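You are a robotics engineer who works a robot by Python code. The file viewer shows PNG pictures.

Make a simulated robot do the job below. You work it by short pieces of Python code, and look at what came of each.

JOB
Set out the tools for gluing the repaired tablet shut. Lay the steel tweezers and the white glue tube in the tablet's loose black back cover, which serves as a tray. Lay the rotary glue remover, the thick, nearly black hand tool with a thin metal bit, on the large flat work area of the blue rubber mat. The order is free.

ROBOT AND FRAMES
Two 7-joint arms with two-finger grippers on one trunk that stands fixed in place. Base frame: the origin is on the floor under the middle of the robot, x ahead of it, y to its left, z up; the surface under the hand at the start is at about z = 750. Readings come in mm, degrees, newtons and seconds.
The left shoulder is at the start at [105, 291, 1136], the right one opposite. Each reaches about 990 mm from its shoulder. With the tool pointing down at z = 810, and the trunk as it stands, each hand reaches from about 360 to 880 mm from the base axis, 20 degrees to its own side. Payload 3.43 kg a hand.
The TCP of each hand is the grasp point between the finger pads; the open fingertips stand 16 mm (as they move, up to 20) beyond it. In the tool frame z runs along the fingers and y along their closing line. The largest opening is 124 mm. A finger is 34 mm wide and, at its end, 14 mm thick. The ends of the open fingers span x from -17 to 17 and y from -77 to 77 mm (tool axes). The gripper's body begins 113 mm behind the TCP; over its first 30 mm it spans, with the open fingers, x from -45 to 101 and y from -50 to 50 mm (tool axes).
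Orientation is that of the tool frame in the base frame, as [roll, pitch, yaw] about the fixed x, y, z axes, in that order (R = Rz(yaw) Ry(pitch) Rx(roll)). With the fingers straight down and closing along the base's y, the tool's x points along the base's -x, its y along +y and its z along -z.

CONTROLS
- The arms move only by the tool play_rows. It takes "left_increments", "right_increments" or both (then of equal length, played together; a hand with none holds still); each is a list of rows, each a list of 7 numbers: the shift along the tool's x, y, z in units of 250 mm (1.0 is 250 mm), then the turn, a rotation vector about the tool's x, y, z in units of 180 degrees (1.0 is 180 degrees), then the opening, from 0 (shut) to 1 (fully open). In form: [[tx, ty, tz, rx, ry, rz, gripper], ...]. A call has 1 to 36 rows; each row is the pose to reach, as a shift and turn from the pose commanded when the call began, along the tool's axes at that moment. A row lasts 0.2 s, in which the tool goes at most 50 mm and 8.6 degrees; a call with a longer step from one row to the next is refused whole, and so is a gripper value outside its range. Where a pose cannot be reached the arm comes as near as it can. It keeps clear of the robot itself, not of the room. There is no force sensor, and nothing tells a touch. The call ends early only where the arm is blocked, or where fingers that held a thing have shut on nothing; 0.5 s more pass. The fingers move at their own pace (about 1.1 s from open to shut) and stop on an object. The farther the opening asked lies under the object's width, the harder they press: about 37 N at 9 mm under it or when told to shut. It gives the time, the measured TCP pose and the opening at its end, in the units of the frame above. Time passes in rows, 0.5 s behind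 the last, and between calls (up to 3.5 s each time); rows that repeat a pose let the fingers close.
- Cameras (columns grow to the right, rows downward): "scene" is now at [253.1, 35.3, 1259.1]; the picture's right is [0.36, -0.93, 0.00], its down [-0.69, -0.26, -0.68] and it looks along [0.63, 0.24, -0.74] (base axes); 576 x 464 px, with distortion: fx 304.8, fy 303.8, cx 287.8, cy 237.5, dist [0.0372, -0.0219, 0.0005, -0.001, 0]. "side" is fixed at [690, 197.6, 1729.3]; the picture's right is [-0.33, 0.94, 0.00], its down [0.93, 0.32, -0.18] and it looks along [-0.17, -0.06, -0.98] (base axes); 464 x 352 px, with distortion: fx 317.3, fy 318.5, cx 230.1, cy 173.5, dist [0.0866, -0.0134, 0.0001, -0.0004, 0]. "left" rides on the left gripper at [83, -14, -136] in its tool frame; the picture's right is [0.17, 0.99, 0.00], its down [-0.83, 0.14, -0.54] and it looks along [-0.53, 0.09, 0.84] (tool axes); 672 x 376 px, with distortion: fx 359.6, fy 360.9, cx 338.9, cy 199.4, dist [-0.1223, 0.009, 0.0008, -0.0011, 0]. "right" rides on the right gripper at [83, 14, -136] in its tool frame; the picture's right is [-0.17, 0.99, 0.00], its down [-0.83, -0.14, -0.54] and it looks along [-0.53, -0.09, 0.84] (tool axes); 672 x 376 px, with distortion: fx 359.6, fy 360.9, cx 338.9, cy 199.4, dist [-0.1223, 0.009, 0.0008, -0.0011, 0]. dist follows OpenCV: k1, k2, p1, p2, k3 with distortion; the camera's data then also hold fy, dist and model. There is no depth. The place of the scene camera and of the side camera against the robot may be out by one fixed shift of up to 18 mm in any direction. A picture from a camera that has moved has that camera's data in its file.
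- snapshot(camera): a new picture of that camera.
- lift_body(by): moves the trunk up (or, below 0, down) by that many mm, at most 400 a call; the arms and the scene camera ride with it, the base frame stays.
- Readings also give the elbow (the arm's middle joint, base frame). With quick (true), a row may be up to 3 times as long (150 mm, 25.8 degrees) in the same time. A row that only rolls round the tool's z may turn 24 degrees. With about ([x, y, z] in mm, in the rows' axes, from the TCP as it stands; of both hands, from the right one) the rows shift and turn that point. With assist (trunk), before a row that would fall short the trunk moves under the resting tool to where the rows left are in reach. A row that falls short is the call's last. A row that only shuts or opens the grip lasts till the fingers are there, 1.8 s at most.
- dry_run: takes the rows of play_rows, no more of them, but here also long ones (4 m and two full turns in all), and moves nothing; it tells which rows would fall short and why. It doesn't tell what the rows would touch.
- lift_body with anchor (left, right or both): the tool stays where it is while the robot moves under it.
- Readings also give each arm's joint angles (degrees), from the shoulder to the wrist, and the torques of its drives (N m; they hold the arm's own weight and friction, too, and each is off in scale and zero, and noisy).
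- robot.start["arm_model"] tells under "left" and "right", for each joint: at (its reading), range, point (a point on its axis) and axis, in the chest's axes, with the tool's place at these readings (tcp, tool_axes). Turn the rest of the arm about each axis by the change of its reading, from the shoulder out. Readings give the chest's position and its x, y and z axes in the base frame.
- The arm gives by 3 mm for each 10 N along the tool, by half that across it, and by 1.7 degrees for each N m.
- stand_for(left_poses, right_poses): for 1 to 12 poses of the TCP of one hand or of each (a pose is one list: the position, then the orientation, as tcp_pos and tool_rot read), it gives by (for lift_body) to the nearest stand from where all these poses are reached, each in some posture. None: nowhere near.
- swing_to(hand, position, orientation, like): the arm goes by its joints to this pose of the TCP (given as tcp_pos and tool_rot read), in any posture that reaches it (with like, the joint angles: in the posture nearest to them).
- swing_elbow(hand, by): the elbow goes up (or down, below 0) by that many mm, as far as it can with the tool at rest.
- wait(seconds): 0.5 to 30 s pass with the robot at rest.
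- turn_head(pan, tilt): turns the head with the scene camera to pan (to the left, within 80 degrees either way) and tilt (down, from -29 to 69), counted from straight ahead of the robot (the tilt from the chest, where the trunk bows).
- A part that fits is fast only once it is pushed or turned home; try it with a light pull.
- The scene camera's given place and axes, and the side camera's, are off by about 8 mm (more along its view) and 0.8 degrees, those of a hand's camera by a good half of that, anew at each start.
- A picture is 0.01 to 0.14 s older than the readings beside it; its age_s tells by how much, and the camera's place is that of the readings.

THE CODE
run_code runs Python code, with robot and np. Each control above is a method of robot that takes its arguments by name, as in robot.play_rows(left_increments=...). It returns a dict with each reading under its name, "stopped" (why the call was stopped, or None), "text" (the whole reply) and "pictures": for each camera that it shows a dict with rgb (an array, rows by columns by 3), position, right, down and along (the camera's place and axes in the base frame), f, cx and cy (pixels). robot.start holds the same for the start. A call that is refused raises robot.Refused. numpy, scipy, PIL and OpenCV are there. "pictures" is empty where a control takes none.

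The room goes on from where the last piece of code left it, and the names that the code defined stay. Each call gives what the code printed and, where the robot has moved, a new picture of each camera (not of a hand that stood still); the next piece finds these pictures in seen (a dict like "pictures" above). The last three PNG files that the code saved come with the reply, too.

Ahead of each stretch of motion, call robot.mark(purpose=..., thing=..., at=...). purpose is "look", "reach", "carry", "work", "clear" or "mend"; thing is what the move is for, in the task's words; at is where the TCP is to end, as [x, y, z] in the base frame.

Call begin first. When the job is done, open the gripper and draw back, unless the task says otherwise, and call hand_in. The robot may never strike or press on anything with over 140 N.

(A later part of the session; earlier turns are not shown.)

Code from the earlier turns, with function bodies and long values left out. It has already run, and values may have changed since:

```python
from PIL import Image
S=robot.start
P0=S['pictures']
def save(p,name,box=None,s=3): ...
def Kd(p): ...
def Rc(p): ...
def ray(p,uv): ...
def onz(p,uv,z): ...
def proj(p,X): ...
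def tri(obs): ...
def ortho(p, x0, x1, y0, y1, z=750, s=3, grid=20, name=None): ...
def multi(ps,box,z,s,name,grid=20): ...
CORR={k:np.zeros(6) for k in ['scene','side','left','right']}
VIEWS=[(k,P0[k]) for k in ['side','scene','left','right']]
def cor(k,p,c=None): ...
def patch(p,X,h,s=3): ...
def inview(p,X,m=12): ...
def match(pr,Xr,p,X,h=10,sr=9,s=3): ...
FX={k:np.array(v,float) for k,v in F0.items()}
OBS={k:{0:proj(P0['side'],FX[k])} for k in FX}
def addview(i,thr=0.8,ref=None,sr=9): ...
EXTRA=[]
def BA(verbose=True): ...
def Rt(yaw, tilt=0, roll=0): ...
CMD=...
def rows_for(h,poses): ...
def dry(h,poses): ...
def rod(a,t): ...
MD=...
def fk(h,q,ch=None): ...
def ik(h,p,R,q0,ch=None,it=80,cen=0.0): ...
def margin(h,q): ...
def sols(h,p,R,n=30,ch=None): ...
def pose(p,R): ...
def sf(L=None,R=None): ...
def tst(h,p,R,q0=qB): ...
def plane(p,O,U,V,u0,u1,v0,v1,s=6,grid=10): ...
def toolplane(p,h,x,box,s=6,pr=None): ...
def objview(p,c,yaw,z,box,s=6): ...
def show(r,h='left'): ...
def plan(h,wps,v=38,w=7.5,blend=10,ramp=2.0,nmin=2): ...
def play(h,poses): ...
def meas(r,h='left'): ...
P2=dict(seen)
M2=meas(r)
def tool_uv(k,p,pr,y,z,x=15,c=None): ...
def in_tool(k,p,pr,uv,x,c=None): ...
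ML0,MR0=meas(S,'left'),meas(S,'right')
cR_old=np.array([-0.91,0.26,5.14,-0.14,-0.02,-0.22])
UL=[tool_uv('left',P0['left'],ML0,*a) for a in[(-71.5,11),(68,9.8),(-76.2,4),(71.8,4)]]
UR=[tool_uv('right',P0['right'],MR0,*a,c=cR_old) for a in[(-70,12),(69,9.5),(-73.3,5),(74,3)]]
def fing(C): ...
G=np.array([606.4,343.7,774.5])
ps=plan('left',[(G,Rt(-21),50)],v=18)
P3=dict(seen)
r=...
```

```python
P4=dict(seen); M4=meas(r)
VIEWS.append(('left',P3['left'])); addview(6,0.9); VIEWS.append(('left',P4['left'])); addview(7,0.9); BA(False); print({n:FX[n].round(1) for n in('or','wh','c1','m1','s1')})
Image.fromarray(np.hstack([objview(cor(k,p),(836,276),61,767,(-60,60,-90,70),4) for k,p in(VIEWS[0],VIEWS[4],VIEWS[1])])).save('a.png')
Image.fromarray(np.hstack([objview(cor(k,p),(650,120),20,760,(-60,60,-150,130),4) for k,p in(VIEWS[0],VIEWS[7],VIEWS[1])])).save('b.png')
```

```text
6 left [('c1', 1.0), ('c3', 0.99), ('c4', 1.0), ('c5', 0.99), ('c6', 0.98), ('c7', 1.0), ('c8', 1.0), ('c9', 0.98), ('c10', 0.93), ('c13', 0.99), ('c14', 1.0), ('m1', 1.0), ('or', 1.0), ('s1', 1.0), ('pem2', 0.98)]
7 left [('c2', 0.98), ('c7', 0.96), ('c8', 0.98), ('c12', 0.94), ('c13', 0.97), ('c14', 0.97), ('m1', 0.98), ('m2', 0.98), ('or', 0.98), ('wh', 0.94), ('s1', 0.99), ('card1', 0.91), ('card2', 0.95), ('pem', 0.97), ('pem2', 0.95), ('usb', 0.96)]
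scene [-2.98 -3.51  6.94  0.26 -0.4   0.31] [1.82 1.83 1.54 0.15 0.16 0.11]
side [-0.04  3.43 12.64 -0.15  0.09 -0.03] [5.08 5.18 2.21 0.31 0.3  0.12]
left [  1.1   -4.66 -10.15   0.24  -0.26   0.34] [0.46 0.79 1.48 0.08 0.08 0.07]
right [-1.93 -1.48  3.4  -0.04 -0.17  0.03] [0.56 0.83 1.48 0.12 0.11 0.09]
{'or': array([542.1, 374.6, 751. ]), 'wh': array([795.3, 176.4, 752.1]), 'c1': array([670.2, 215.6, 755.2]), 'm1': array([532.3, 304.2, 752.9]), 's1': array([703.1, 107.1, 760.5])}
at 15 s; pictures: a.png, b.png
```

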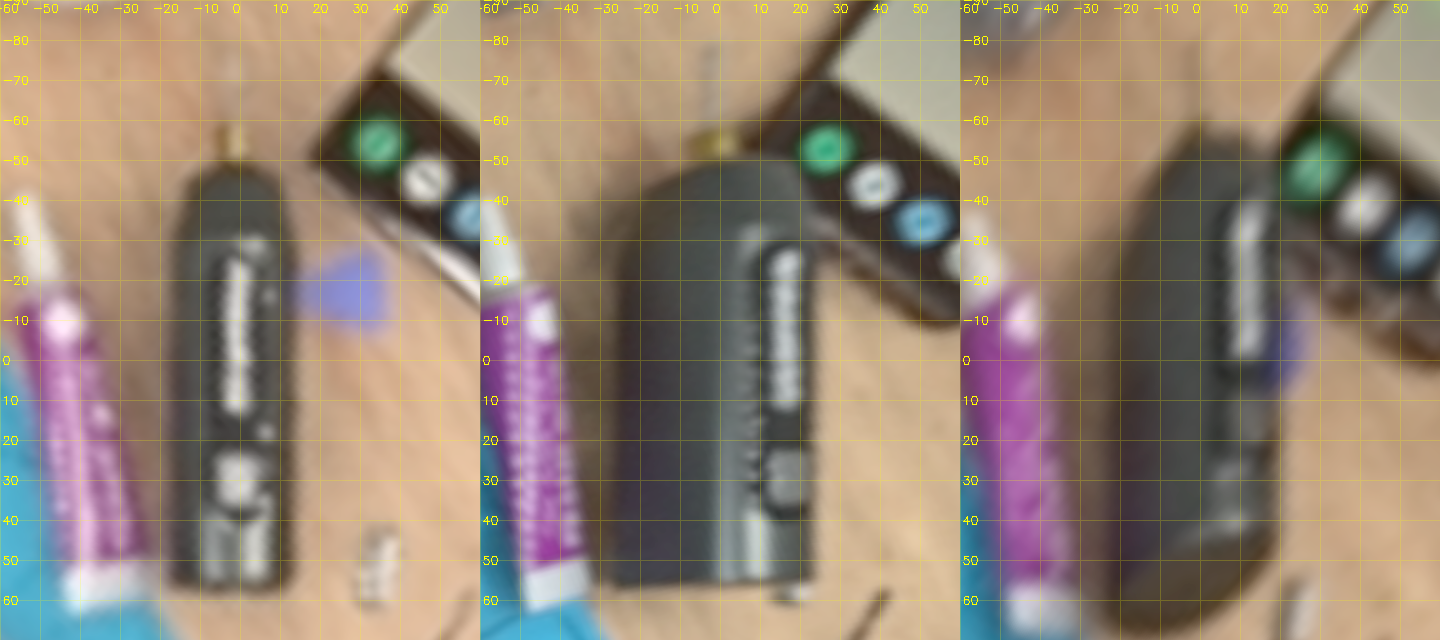

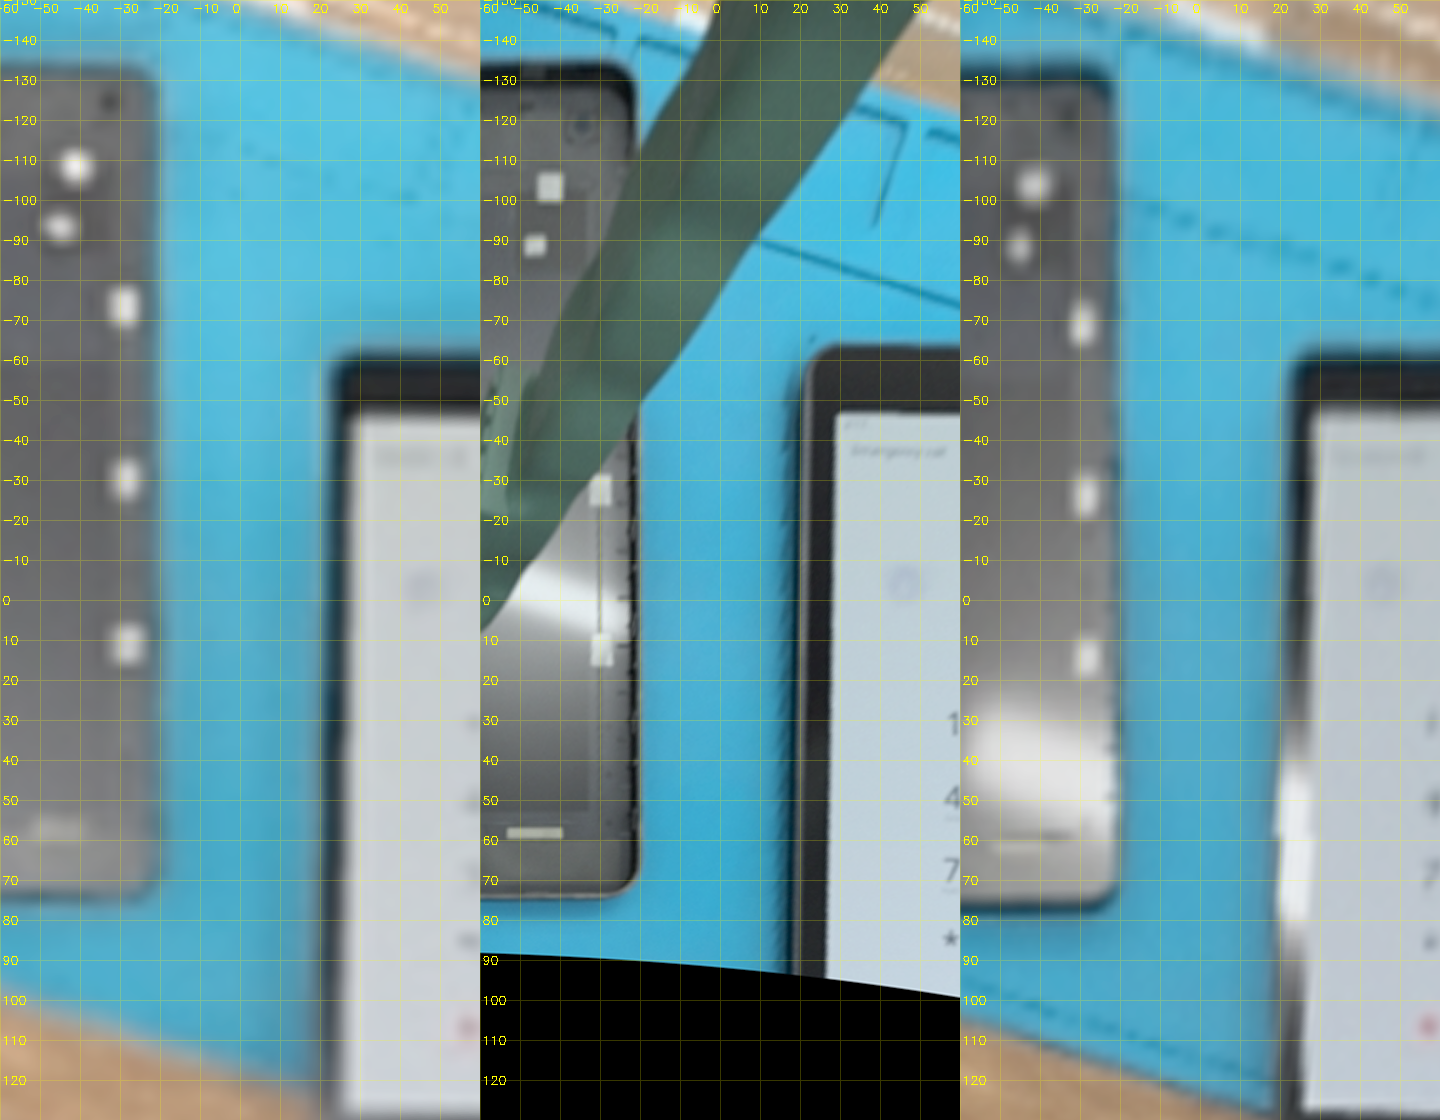

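```python
D=np.array([615,208,778.2])
robot.mark(purpose='carry',thing='white glue tube',at=D.tolist())
r=play('left',plan('left',[(D,Rt(10),29)],v=14))
robot.mark(purpose='clear',thing='white glue tube',at=D.tolist())
r=play('left',[(D,Rt(10),48)])
P5=r['pictures'] or robot.snapshot(camera='left')['pictures']; save(P5['left'],'a.png',(150,40,550,340),2)
RG=Rt(-119,0,9); C=np.array([839.1,285.7,768.5]); zt=RG.apply([0,0,1]); yt=RG.apply([0,1,0]); print(zt,yt)
H=C-zt*52+yt*1.5
ps=plan('left',[(D+[0,0,36],Rt(10),48),((720,245,850),Rt(-55),44),(H,RG,40)],v=26,w=8,blend=8)
print(len(ps),H)
if 'every row' in dry('left',ps)['text']:
    robot.mark(purpose='reach',thing='rotary glue remover',at=(C-zt*12.5).round().tolist())
    r=play('left',ps)
```

```text
t 16.5 stopped None | tcp [613.1, 208.0, 779.3] [180.0, 0.3, -170.3] w 34.7 
 q [138.3, 24.1, -116.1, 93.4, -68.4, 9.5, 168.5] tq [27.69, 0.74, 8.4, -1.99, 0.12, 0.11, 0.03] chest [88.3, -0.4, 1147.6]
t 17.3 stopped None | tcp [613.1, 208.1, 779.3] [180.0, 0.3, -170.3] w 48.3 
 q [138.3, 24.1, -116.1, 93.4, -68.4, 9.5, 168.5] tq [27.11, 0.65, 9.16, -2.02, 0.05, 0.11, -0.02] chest [88.3, -0.4, 1147.6]
[ 0.13682067 -0.07584093 -0.98768834] [ 0.86385169 -0.47884081  0.15643447]
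20 [833.2811029  288.92546733 820.09444541]
every row is in reach
t 21.8 stopped None | tcp [832.2, 287.5, 819.3] [171.1, -0.1, 60.6] w 39.6 
 q [134.3, 6.6, -138.8, 31.1, -56.2, 43.7, 9.0] tq [33.43, 0.85, 2.95, -6.03, 0.22, -0.02, 0.04] chest [88.1, -0.6, 1148.2]
at 22 s; pictures: scene, left, side, a.png
```

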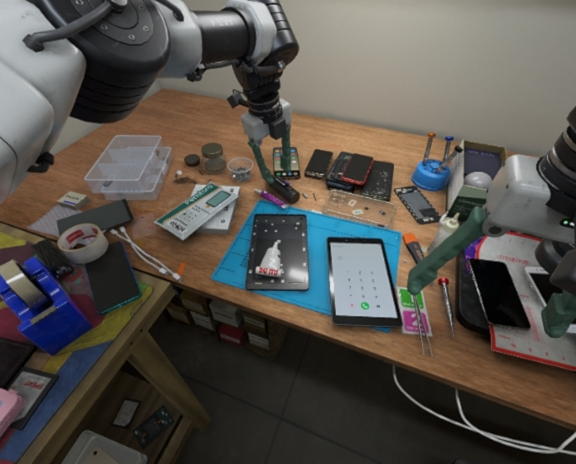

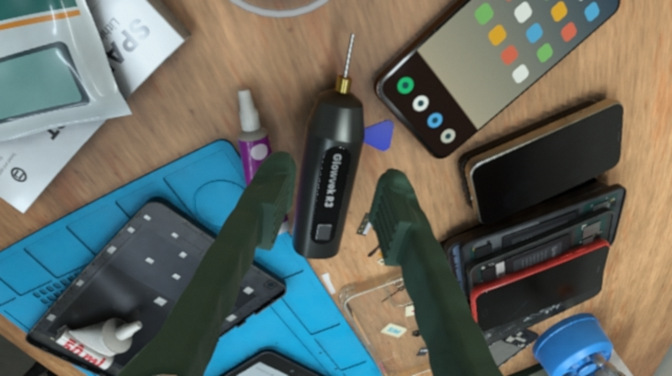

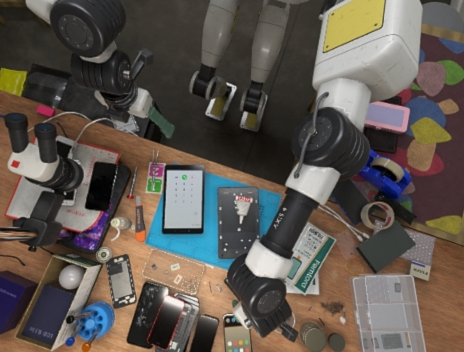

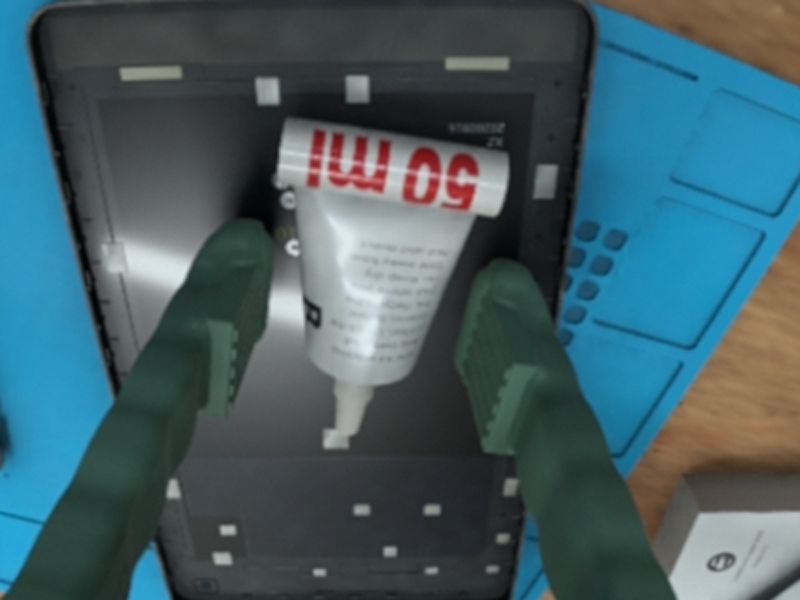

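```python
P6=dict(seen); M6=meas(r)
VIEWS.append(('left',P6['left'])); addview(8,0.88)
for n in('c6',): OBS[n].pop(8,None)
BA(False); print(fing(CORR).round(1),{n:FX[n].round(1) for n in('or','wh','c1','m1','s1','pick','g1','m2')})
print({n:(proj(cor(*VIEWS[8]),FX[n])-OBS[n][8]).round(1) for n in OBS if 8 in OBS[n]})
Image.fromarray(np.hstack([objview(cor(k,p),C[:2],61,z,(-60,60,-80,80),5) for (k,p),z in((VIEWS[0],768),(VIEWS[8],768.5),(VIEWS[8],760))])).save('a.png')
save(P6['left'],'b.png',(200,20,460,290),4)
Image.fromarray(toolplane(cor('left',P6['left']),'left',15,(-60,60,-45,35),9,M6)).save('c.png')
```

```text
8 left [('c1', 0.99), ('c2', 0.98), ('c3', 0.94), ('c9', 0.96), ('c10', 0.93), ('c12', 0.95), ('c13', 0.99), ('m2', 0.92), ('wh', 0.92), ('s1', 1.0), ('card1', 0.98), ('pick', 0.9)]
scene [-3.94 -2.89  7.41  0.27 -0.37  0.3 ] [1.8  1.82 1.44 0.15 0.16 0.1 ]
side [ 1.35  3.14 13.95 -0.15  0.1  -0.02] [5.05 5.09 2.17 0.3  0.29 0.12]
left [ 2.08 -5.68 -9.5   0.25 -0.24  0.34] [0.4  0.76 1.31 0.07 0.07 0.07]
right [-2.   -2.26  3.96 -0.11 -0.26  0.02] [0.56 0.81 1.37 0.11 0.11 0.09]
[0.6 0.2 3.  0.6 0.6 0.6 0.7 0.3 0.1 0.9] {'or': array([541.4, 375.5, 750.3]), 'wh': array([794.7, 177.3, 751.2]), 'c1': array([669.2, 216.7, 754.6]), 'm1': array([531.6, 305.2, 752.2]), 's1': array([702.1, 108.3, 759.9]), 'pick': array([867.6, 277.4, 753.6]), 'g1': array([891.8, 308. , 759. ]), 'm2': array([779.1, 314.7, 752.9])}
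{'c1': array([ 1.6, -0.1]), 'c2': array([ 1.5, -0.2]), 'c3': array([ 1.5, -0.1]), 'c9': array([1.4, 0.1]), 'c10': array([2.4, 0.6]), 'c12': array([1.8, 0. ]), 'c13': array([ 1.8, -0. ]), 'm2': array([ 4.9, -0.1]), 'wh': array([ 1. , -0.2]), 's1': array([ 1.3, -0.3]), 'card1': array([ 1.1, -0.2]), 'pick': array([ 1.3, -0. ])}
at 22 s; pictures: a.png, b.png, c.png
```

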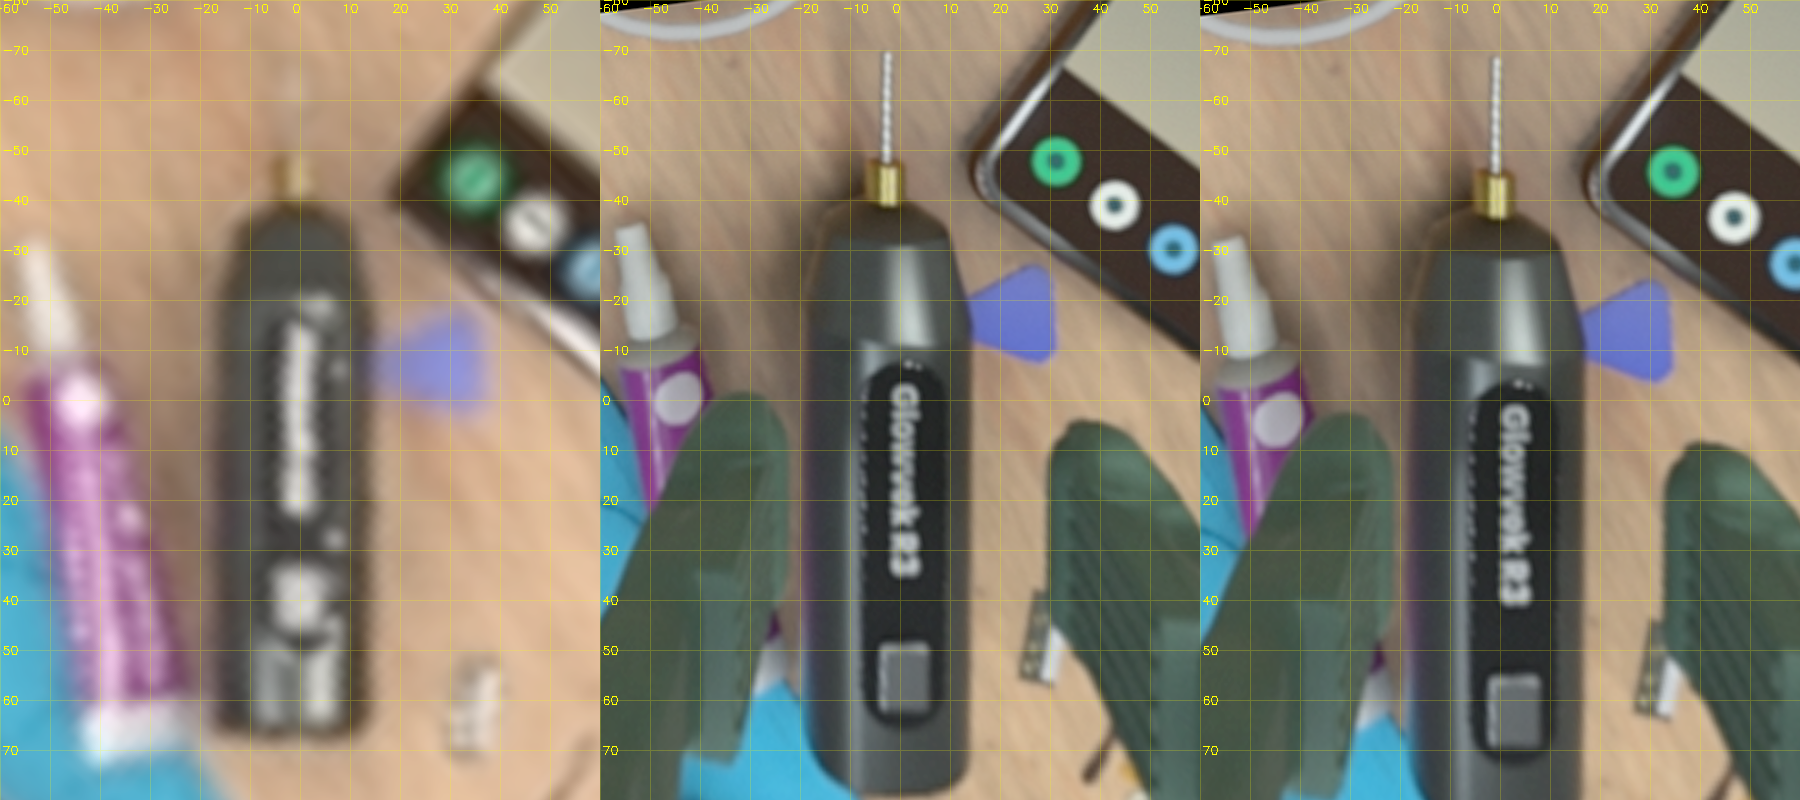

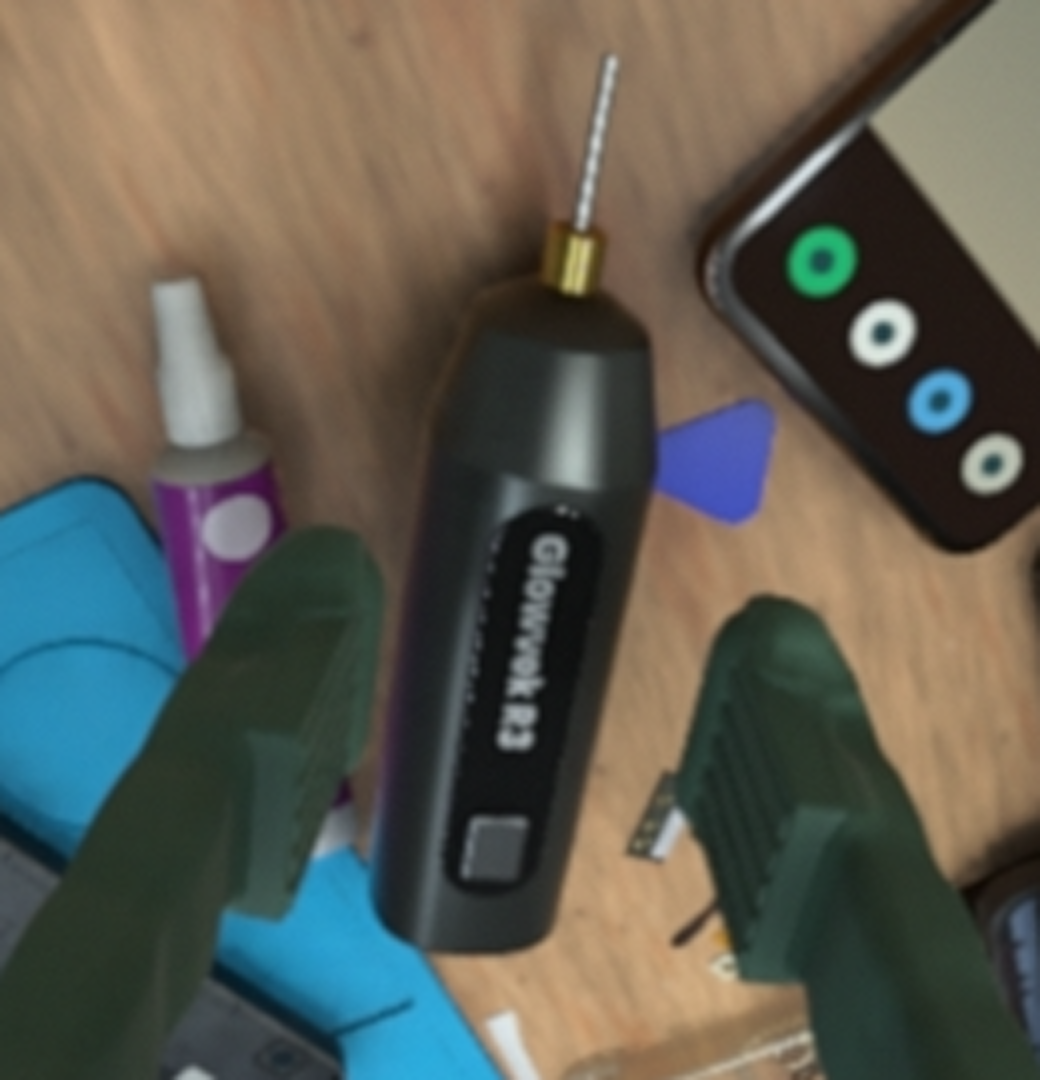

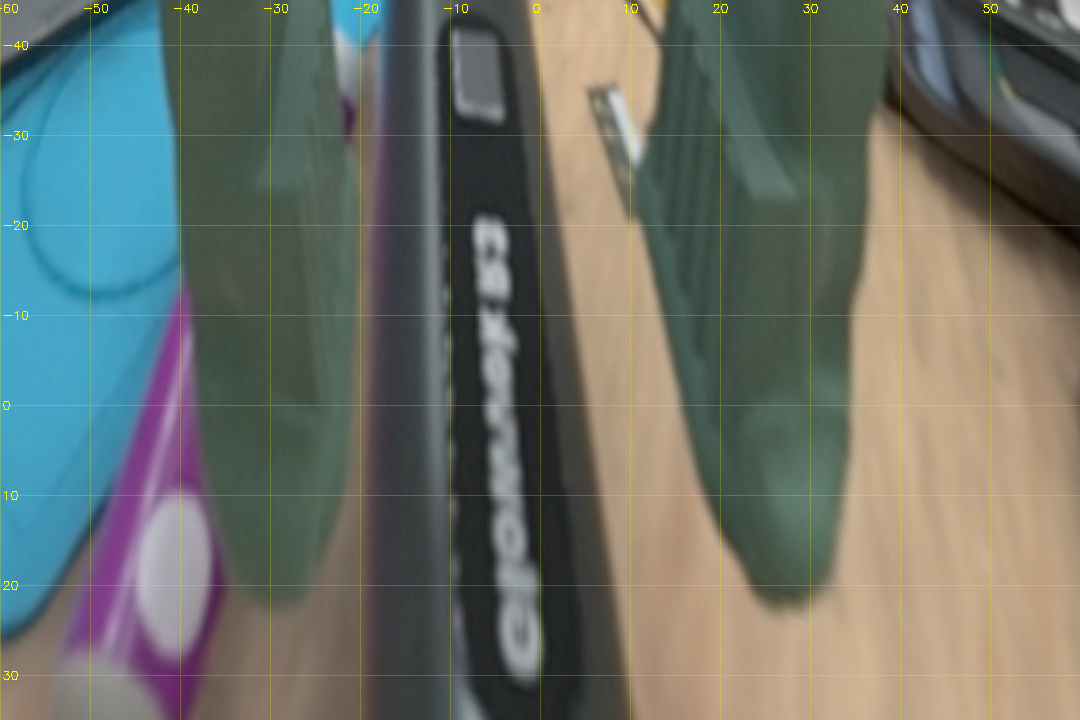

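```python
G1=C-zt*11.3+yt*1.0; G2=C-zt*11.3-yt*0.8
robot.mark(purpose='reach',thing='rotary glue remover',at=G2.round().tolist())
ps=plan('left',[(G1,RG,40)],v=16)+[(G2,RG,24),(G2,RG,23),(G2,RG,23)]
if 'every row' in dry('left',ps)['text']: r=play('left',ps)
print(G2)
P7=r['pictures'] or robot.snapshot(camera='left')['pictures']; save(P7['left'],'b.png',(200,20,460,330),4)
```

```text
every row is in reach
t 23.8 stopped None | tcp [835.1, 287.3, 778.8] [171.1, 0.1, 61.2] w 33.7 
 q [129.3, 4.5, -141.5, 25.8, -52.4, 45.5, 10.9] tq [33.46, 1.01, 2.01, -6.46, 0.31, 0.03, -0.02] chest [88.1, -0.4, 1148.2]
[836.86284512 286.9400752  779.53573068]
at 24 s; pictures: scene, left, side, b.png
```

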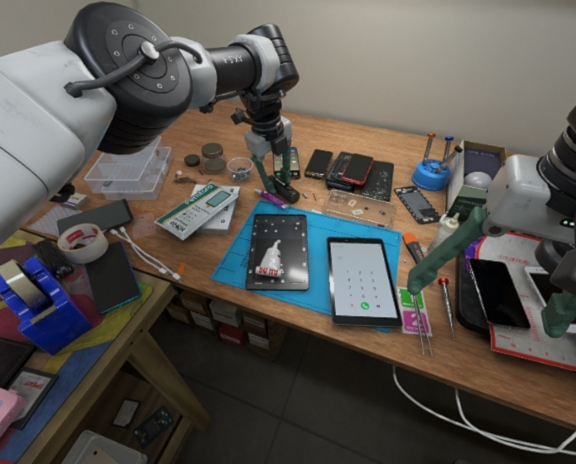

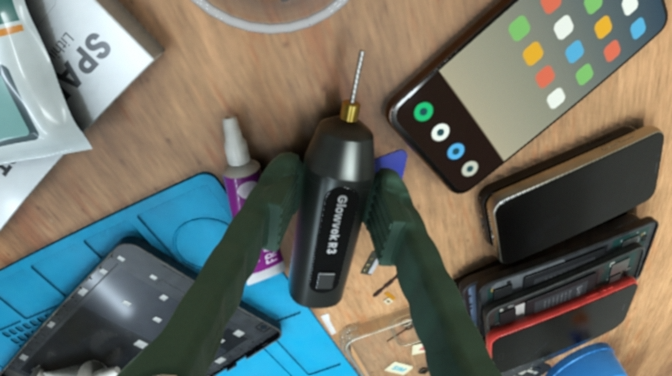

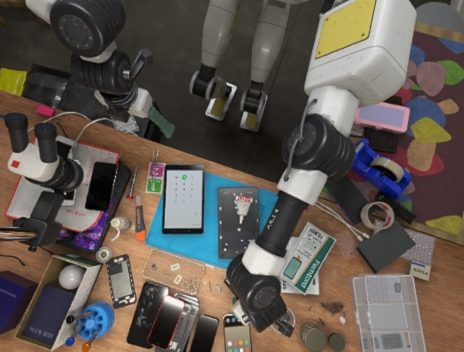

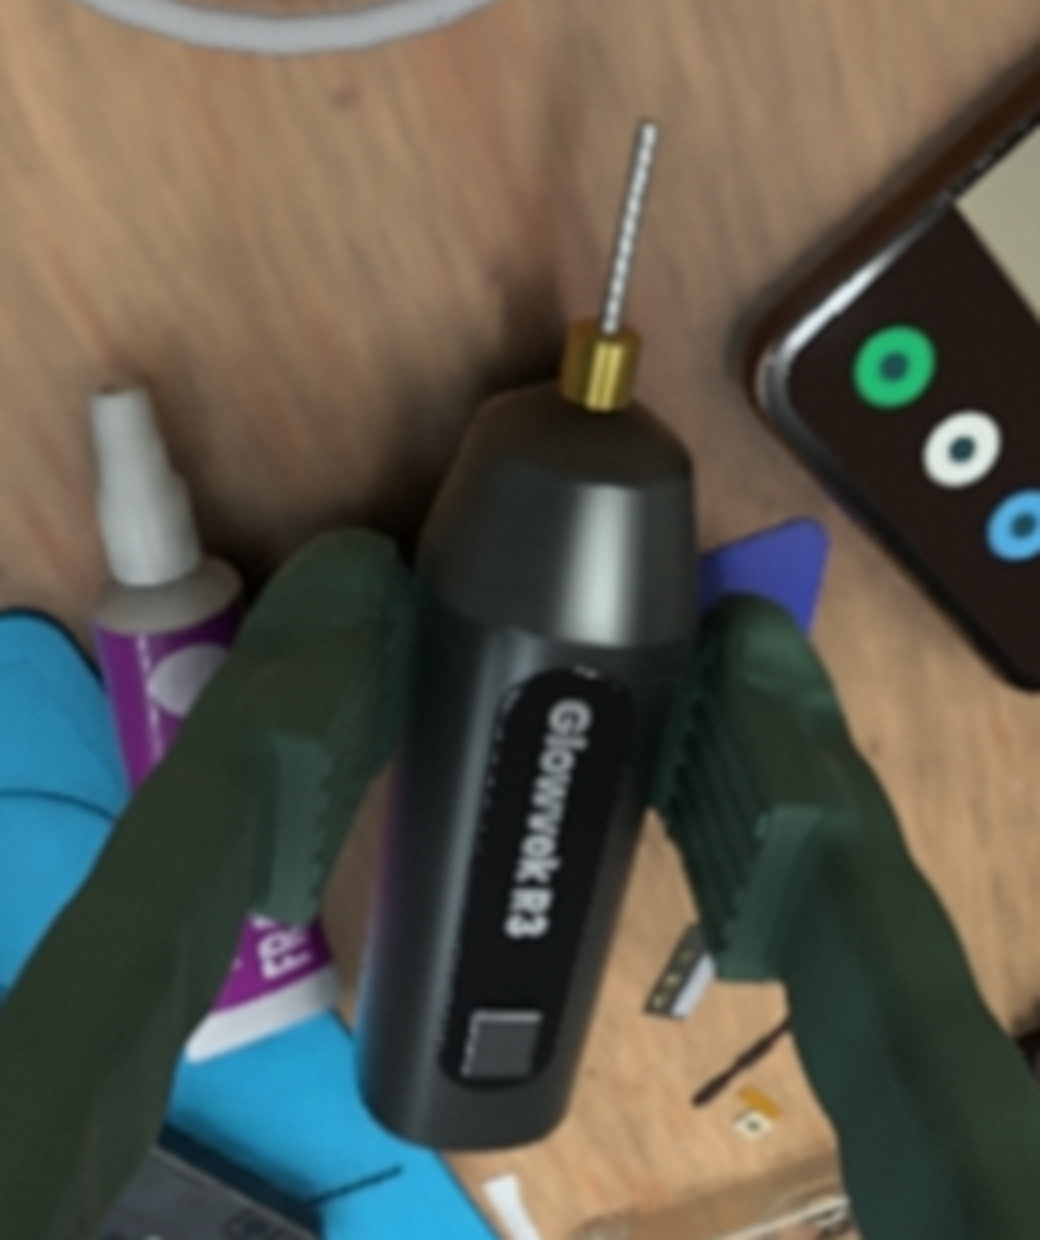

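```python
M7=meas(r)
RP=Rt(-160.3)
robot.mark(purpose='carry',thing='rotary glue remover',at=[657,124,781])
ps=plan('left',[(G2-zt*42,RG,23),((700,150,824),Rt(-156,0,1),23),((656.5,123.5,803),RP,23)],v=24,blend=10)
if 'every row' in dry('left',ps)['text']: r=play('left',ps)
P8=r['pictures'] or robot.snapshot(camera='left')['pictures']; M8=meas(r)
Image.fromarray(np.hstack([objview(cor('left',P8['left']),M8[0][:2],19.7,z,(-70,70,-110,110),4) for z in (760,M8[0][2]-11)])).save('a.png')
```

```text
every row is in reach
t 27.1 stopped None | tcp [657.1, 124.2, 803.2] [179.9, 0.0, 19.7] w 33.7 
 q [142.8, 8.7, -123.1, 79.7, -62.5, 21.2, 1.2] tq [28.7, 1.69, 8.05, -3.98, -0.03, 0.18, -0.06] chest [88.1, -0.3, 1148.6]
at 27 s; pictures: scene, left, side, a.png
```

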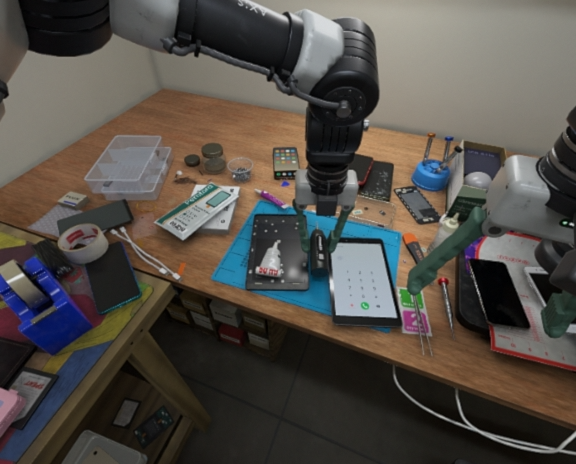

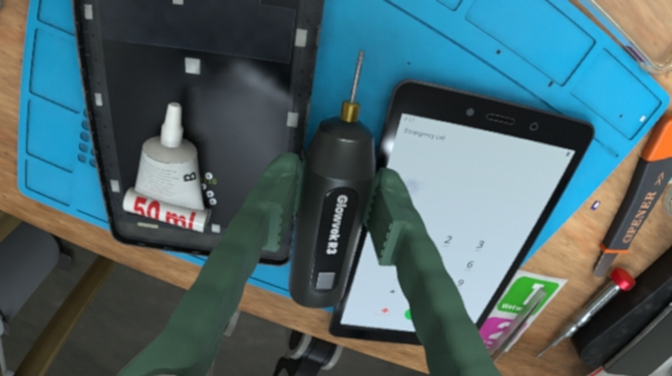

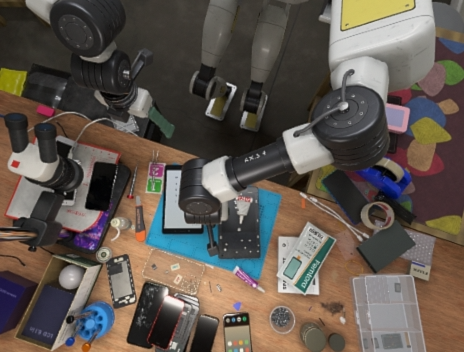

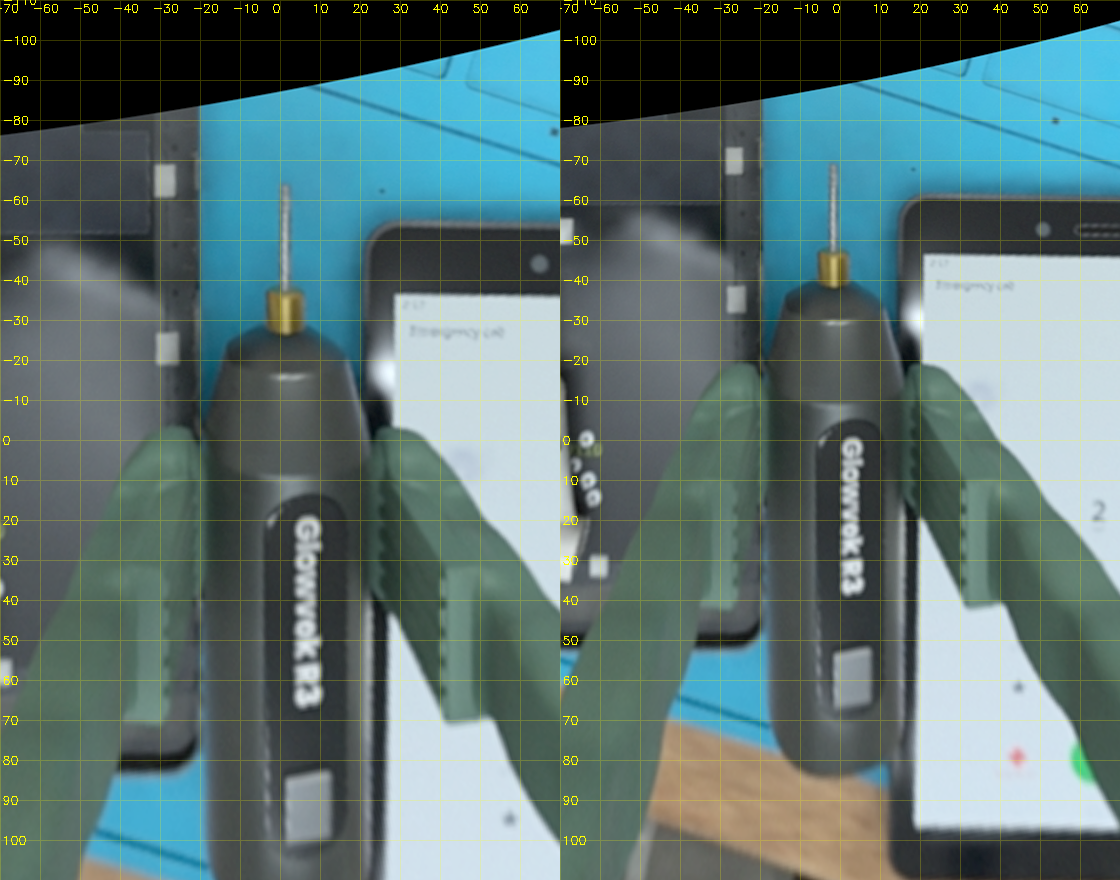

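```python
D2=np.array([657.8,121.8,781.5])
robot.mark(purpose='carry',thing='rotary glue remover',at=D2.tolist())
r=play('left',plan('left',[((657.8,121.8,792),RP,23),(D2,RP,23)],v=11,blend=2))
m=meas(r)
if abs(m[0][2]-781.5)<2 and not r['stopped']:
    robot.mark(purpose='clear',thing='rotary glue remover',at=D2.tolist())
    r=play('left',[(D2,RP,44)])
P9=r['pictures'] or robot.snapshot(camera='left')['pictures']; M9=meas(r)
save(P9['left'],'b.png',(200,20,560,376),3)
```

```text
t 28.2 stopped None | tcp [658.4, 122.0, 782.7] [179.9, 0.1, 19.7] w 33.7 
 q [140.6, 8.1, -123.5, 78.3, -61.5, 20.0, 0.9] tq [28.1, 2.3, 7.75, -3.93, 0.04, 0.22, 0.01] chest [88.1, -0.3, 1148.6]
t 28.9 stopped None | tcp [658.3, 122.0, 782.7] [179.8, -0.2, 19.8] w 44.3 
 q [140.6, 8.1, -123.5, 78.4, -61.5, 20.0, 0.9] tq [28.92, 1.56, 7.59, -3.68, 0.0, 0.14, 0.03] chest [88.0, -0.4, 1148.6]
at 29 s; pictures: scene, left, side, b.png
```

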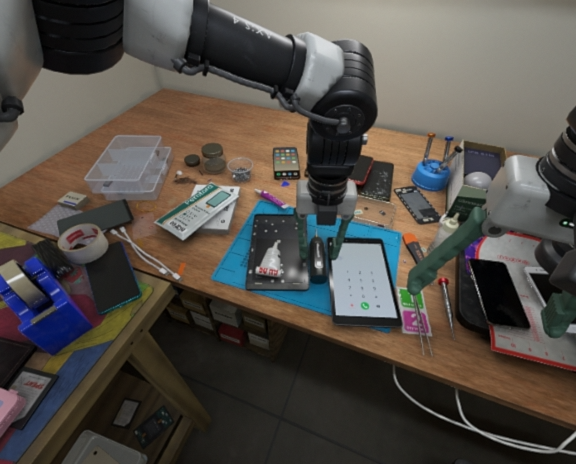

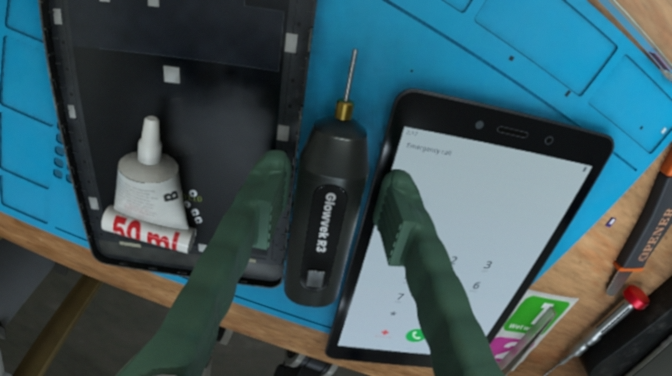

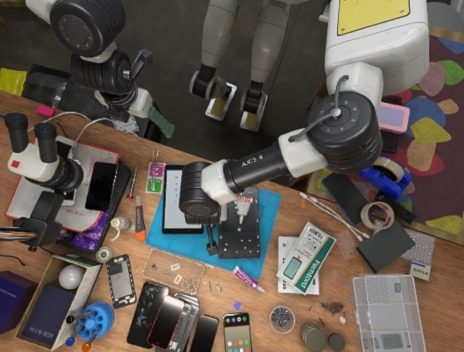

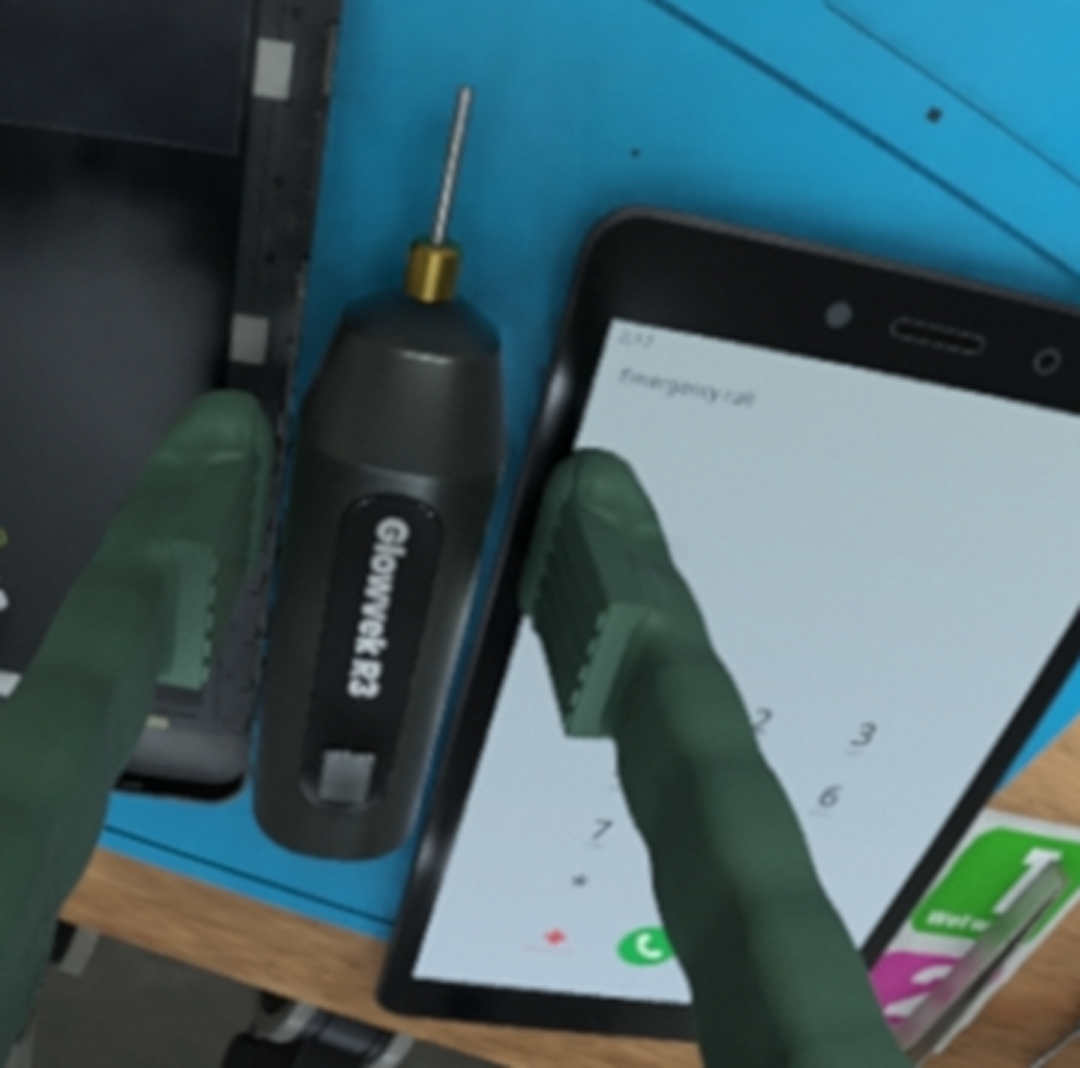

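```python
OBS['m2'].pop(8,None); OBS['c10'].pop(8,None)
VIEWS.append(('left',P8['left'])); addview(9,0.9)
for n in('c6','c8','c7'): OBS[n].pop(9,None)
BA(False); print(fing(CORR).round(1),{n:FX[n].round(1) for n in('or','wh','c1','m1','s1','s3','w1','w2','w3')})
Image.fromarray(np.hstack([objview(cor(k,p),(588,-88),15.8,752,(-40,40,-75,75),5) for k,p in(VIEWS[0],VIEWS[1],VIEWS[3],VIEWS[9])])).save('a.png')
save(P8['left'],'b.png',(460,250,600,376),7)
def dry2(L,Rr):
    r=robot.dry_run(left_increments=rows_for('left',L),right_increments=rows_for('right',Rr)); print(r['text']); return r
for pr,y in [((440,-270,965),0),((440,-270,965),-15),((420,-240,965),-10)]:
    print(pr,y,tst('right',pr,Rt(y),MD['right']['at'])[1]); dry('right',[(pr,Rt(y),124)])
RA=((440,-270,965),Rt(-15),124)
for ro in (4,6,8,10,12):
    RT=Rt(-164,0,ro); print(ro)
    dry2([(D2+[0,0,45],RP,44),((600,-78,822),RT,24),((598,-86,770),RT,24)],[RA]*3)
```

```text
9 left [('c1', 0.97), ('c3', 0.94), ('c10', 0.95), ('m1', 0.98), ('star', 0.99), ('s1', 0.99), ('s2', 0.98), ('s4', 0.99), ('w1', 0.98)]
scene [-4.14 -3.    6.94  0.26 -0.38  0.29] [1.73 1.79 1.32 0.15 0.15 0.1 ]
side [ 0.86  2.26 13.3  -0.11  0.07 -0.04] [4.98 5.05 2.07 0.3  0.29 0.12]
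left [  2.08  -5.45 -10.26   0.23  -0.26   0.36] [0.3  0.73 1.18 0.06 0.05 0.06]
right [-1.72 -2.3   3.44 -0.09 -0.23 -0.01] [0.53 0.79 1.25 0.11 0.1  0.08]
[ 0.6  0.1  3.2  0.8  0.6  0.8  1.   0.5 -0.1  0.9] {'or': array([541.1, 375.6, 751. ]), 'wh': array([794.6, 177.3, 751.7]), 'c1': array([669.1, 216.7, 755.2]), 'm1': array([531.3, 305.2, 752.9]), 's1': array([702. , 108.2, 760.5]), 's3': array([572. , -50.8, 760. ]), 'w1': array([653.4, -85.5, 752.1]), 'w2': array([603.6, -57.7, 752.7]), 'w3': array([ 561.9, -107.9,  752.5])}
(440, -270, 965) 0 [ 166.   44. -109.  134.  -77.   27. -172.] err 50.2 m 0 elbow [ 340. -536. 1320.] wr [ 403. -269. 1282.]
right hand would fall short: row 1 (row 1: joint 1, 7 at its end (1 is at the shoulder); short by 115.0 mm and 0.0 degrees; the last pose is in reach with the trunk moved by -150.0 mm; with assist the robot looks for a place from which the rows are in reach)
(440, -270, 965) -15 [ 165.   44. -107.  134.  -79.   27. -167.] err 0.0 m 5 elbow [ 343. -537. 1315.] wr [ 404. -269. 1282.]
every row is in reach
(420, -240, 965) -10 [ 163.   40. -103.  137.  -77.   28. -163.] err 0.0 m 7 elbow [ 358. -517. 1320.] wr [ 383. -244. 1281.]
every row is in reach
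4
left hand would fall short: row 2 (row 2: the arm would meet the robot's body; short by 30.0 mm and 1.0 degrees; another posture of the arm reaches the last pose; with assist the robot looks for a place from which the rows are in reach)
6
every row is in reach
8
every row is in reach
10
every row is in reach
12
every row is in reach
at 29 s; pictures: scene, side, a.png, b.png
```

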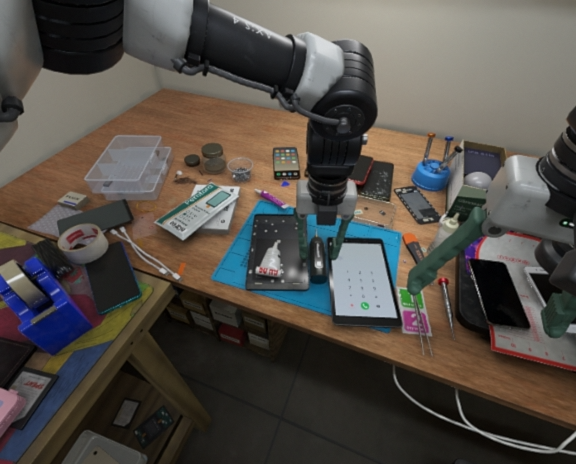

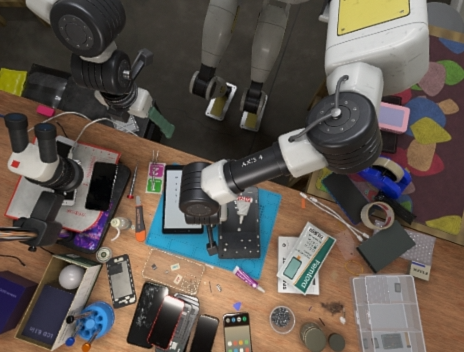

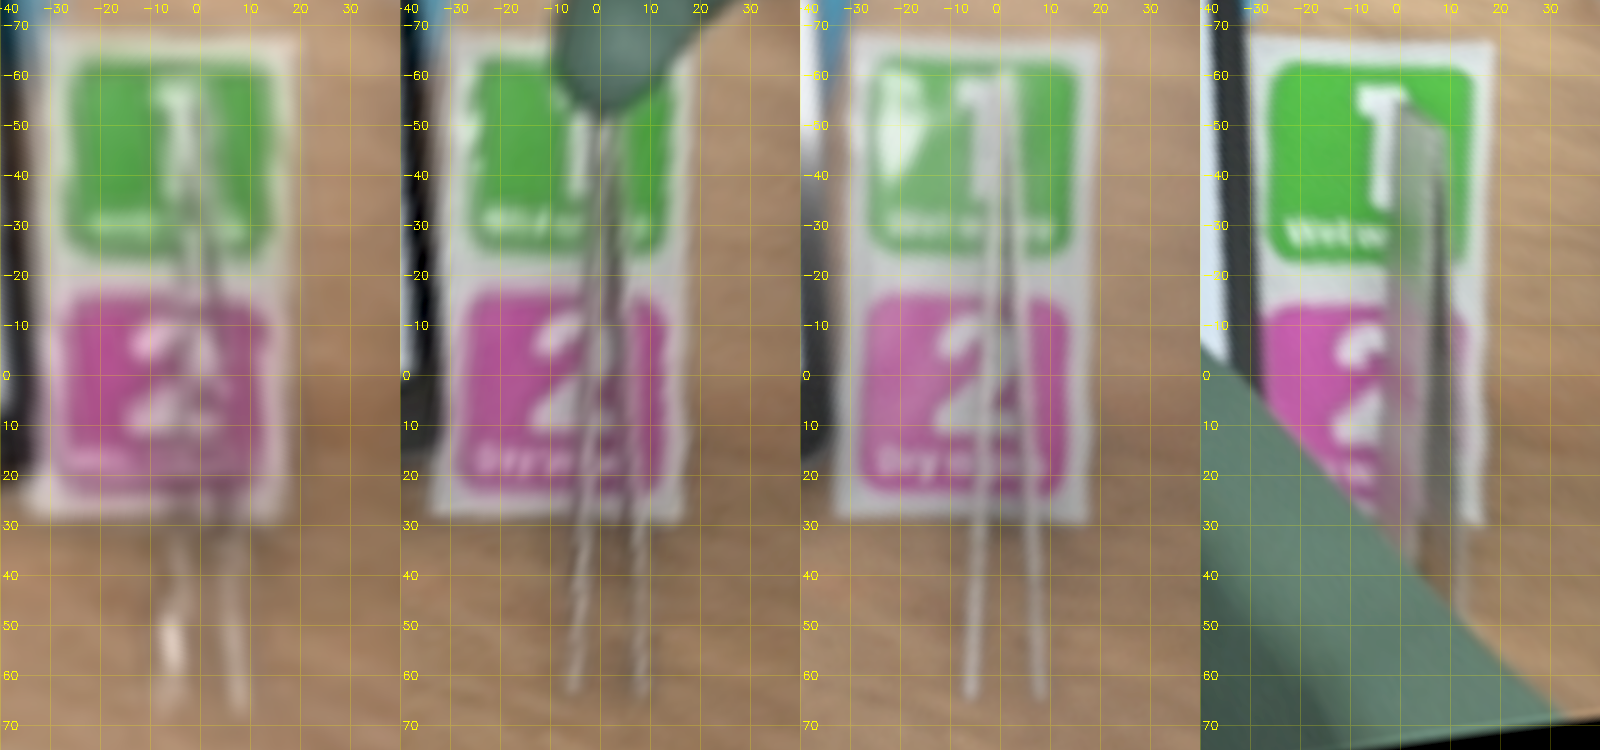

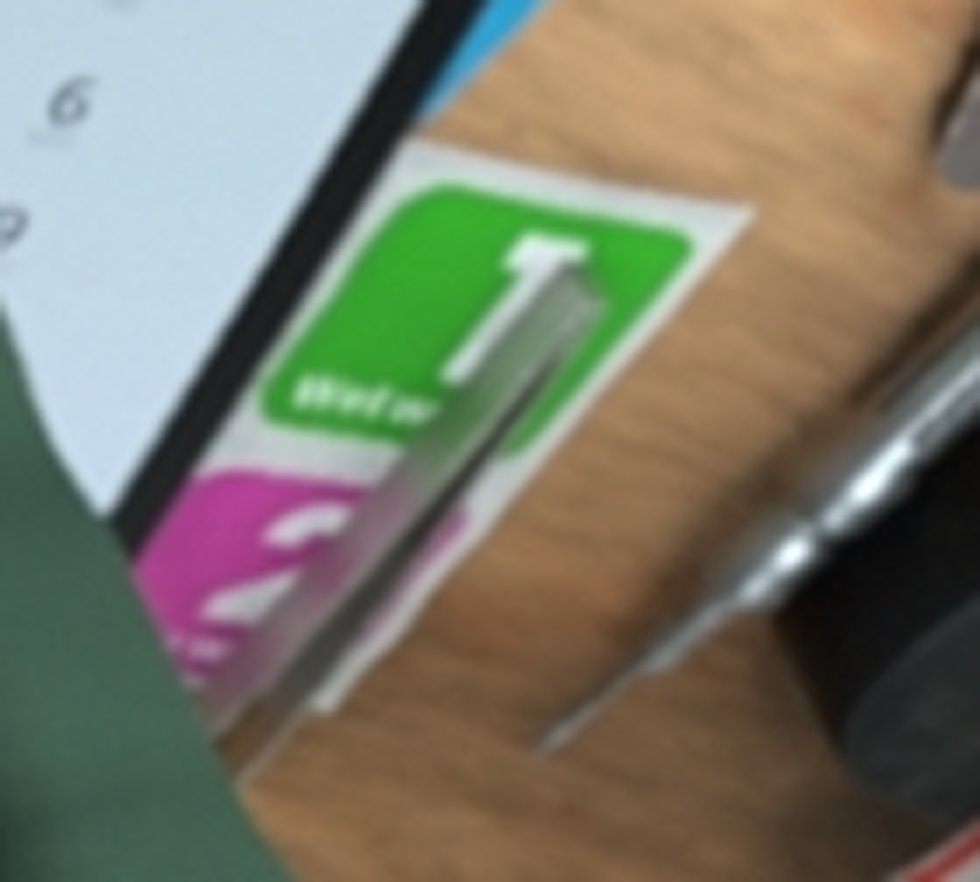

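```python
a=np.radians(15.8); ax=np.array([np.cos(a),np.sin(a),0]); nr=np.array([np.sin(a),-np.cos(a),0])
TW=np.array([588,-88,756.5])+ax*8+nr*1.0
RT=Rt(-164.2,0,7); zT=RT.apply([0,0,1]); yT=RT.apply([0,1,0])
HT=TW-zT*42+yT*1.0; print(TW,HT)
L=plan('left',[(D2+[0,0,42],RP,44),((625,10,826),Rt(-163,0,5),26),(HT,RT,20)],v=24,blend=8)
Rr=plan('right',[((440,-250,965),Rt(-14),124)],v=26); Rr+= [Rr[-1]]*(len(L)-len(Rr))
print(len(L),[p[0].round() for p in L[:5]])
if 'every row' in dry2(L,Rr)['text']:
    robot.mark(purpose='reach',thing='steel tweezers',at=(TW-zT*14).round().tolist())
    r=robot.play_rows(left_increments=rows_for('left',L),right_increments=rows_for('right',Rr)); show(r); show(r,'right')
    if not r['stopped']: CMD['left']=list(L[-1]); CMD['right']=list(Rr[-1])
```

```text
[595.9700242  -86.78397602 756.5       ] [594.84660508 -82.81389703 798.30880771]
13 [array([658., 122., 787.]), array([658., 122., 805.]), array([656., 116., 822.]), array([650.,  94., 824.]), array([643.,  71., 825.])]
every row is in reach
t 32.7 stopped None | tcp [594.7, -82.4, 798.5] [173.2, 0.2, 15.6] w 21.9 
 q [131.7, -7.5, -102.4, 71.0, -72.4, 8.8, 5.6] tq [26.54, 2.38, 8.77, -1.39, 0.37, -0.01, 0.0] chest [88.1, -0.3, 1148.0]
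t 32.7 stopped None | tcp [439.1, -248.2, 964.6] [-180.0, -0.2, 165.8] w 124.1 
 q [169.3, 39.8, -112.7, 133.9, -71.7, 27.7, -163.7] tq [17.93, -3.1, 9.9, -4.54, 0.19, -0.24, -0.22] chest [88.1, -0.3, 1148.0]
at 33 s; pictures: scene, right, left, side
```

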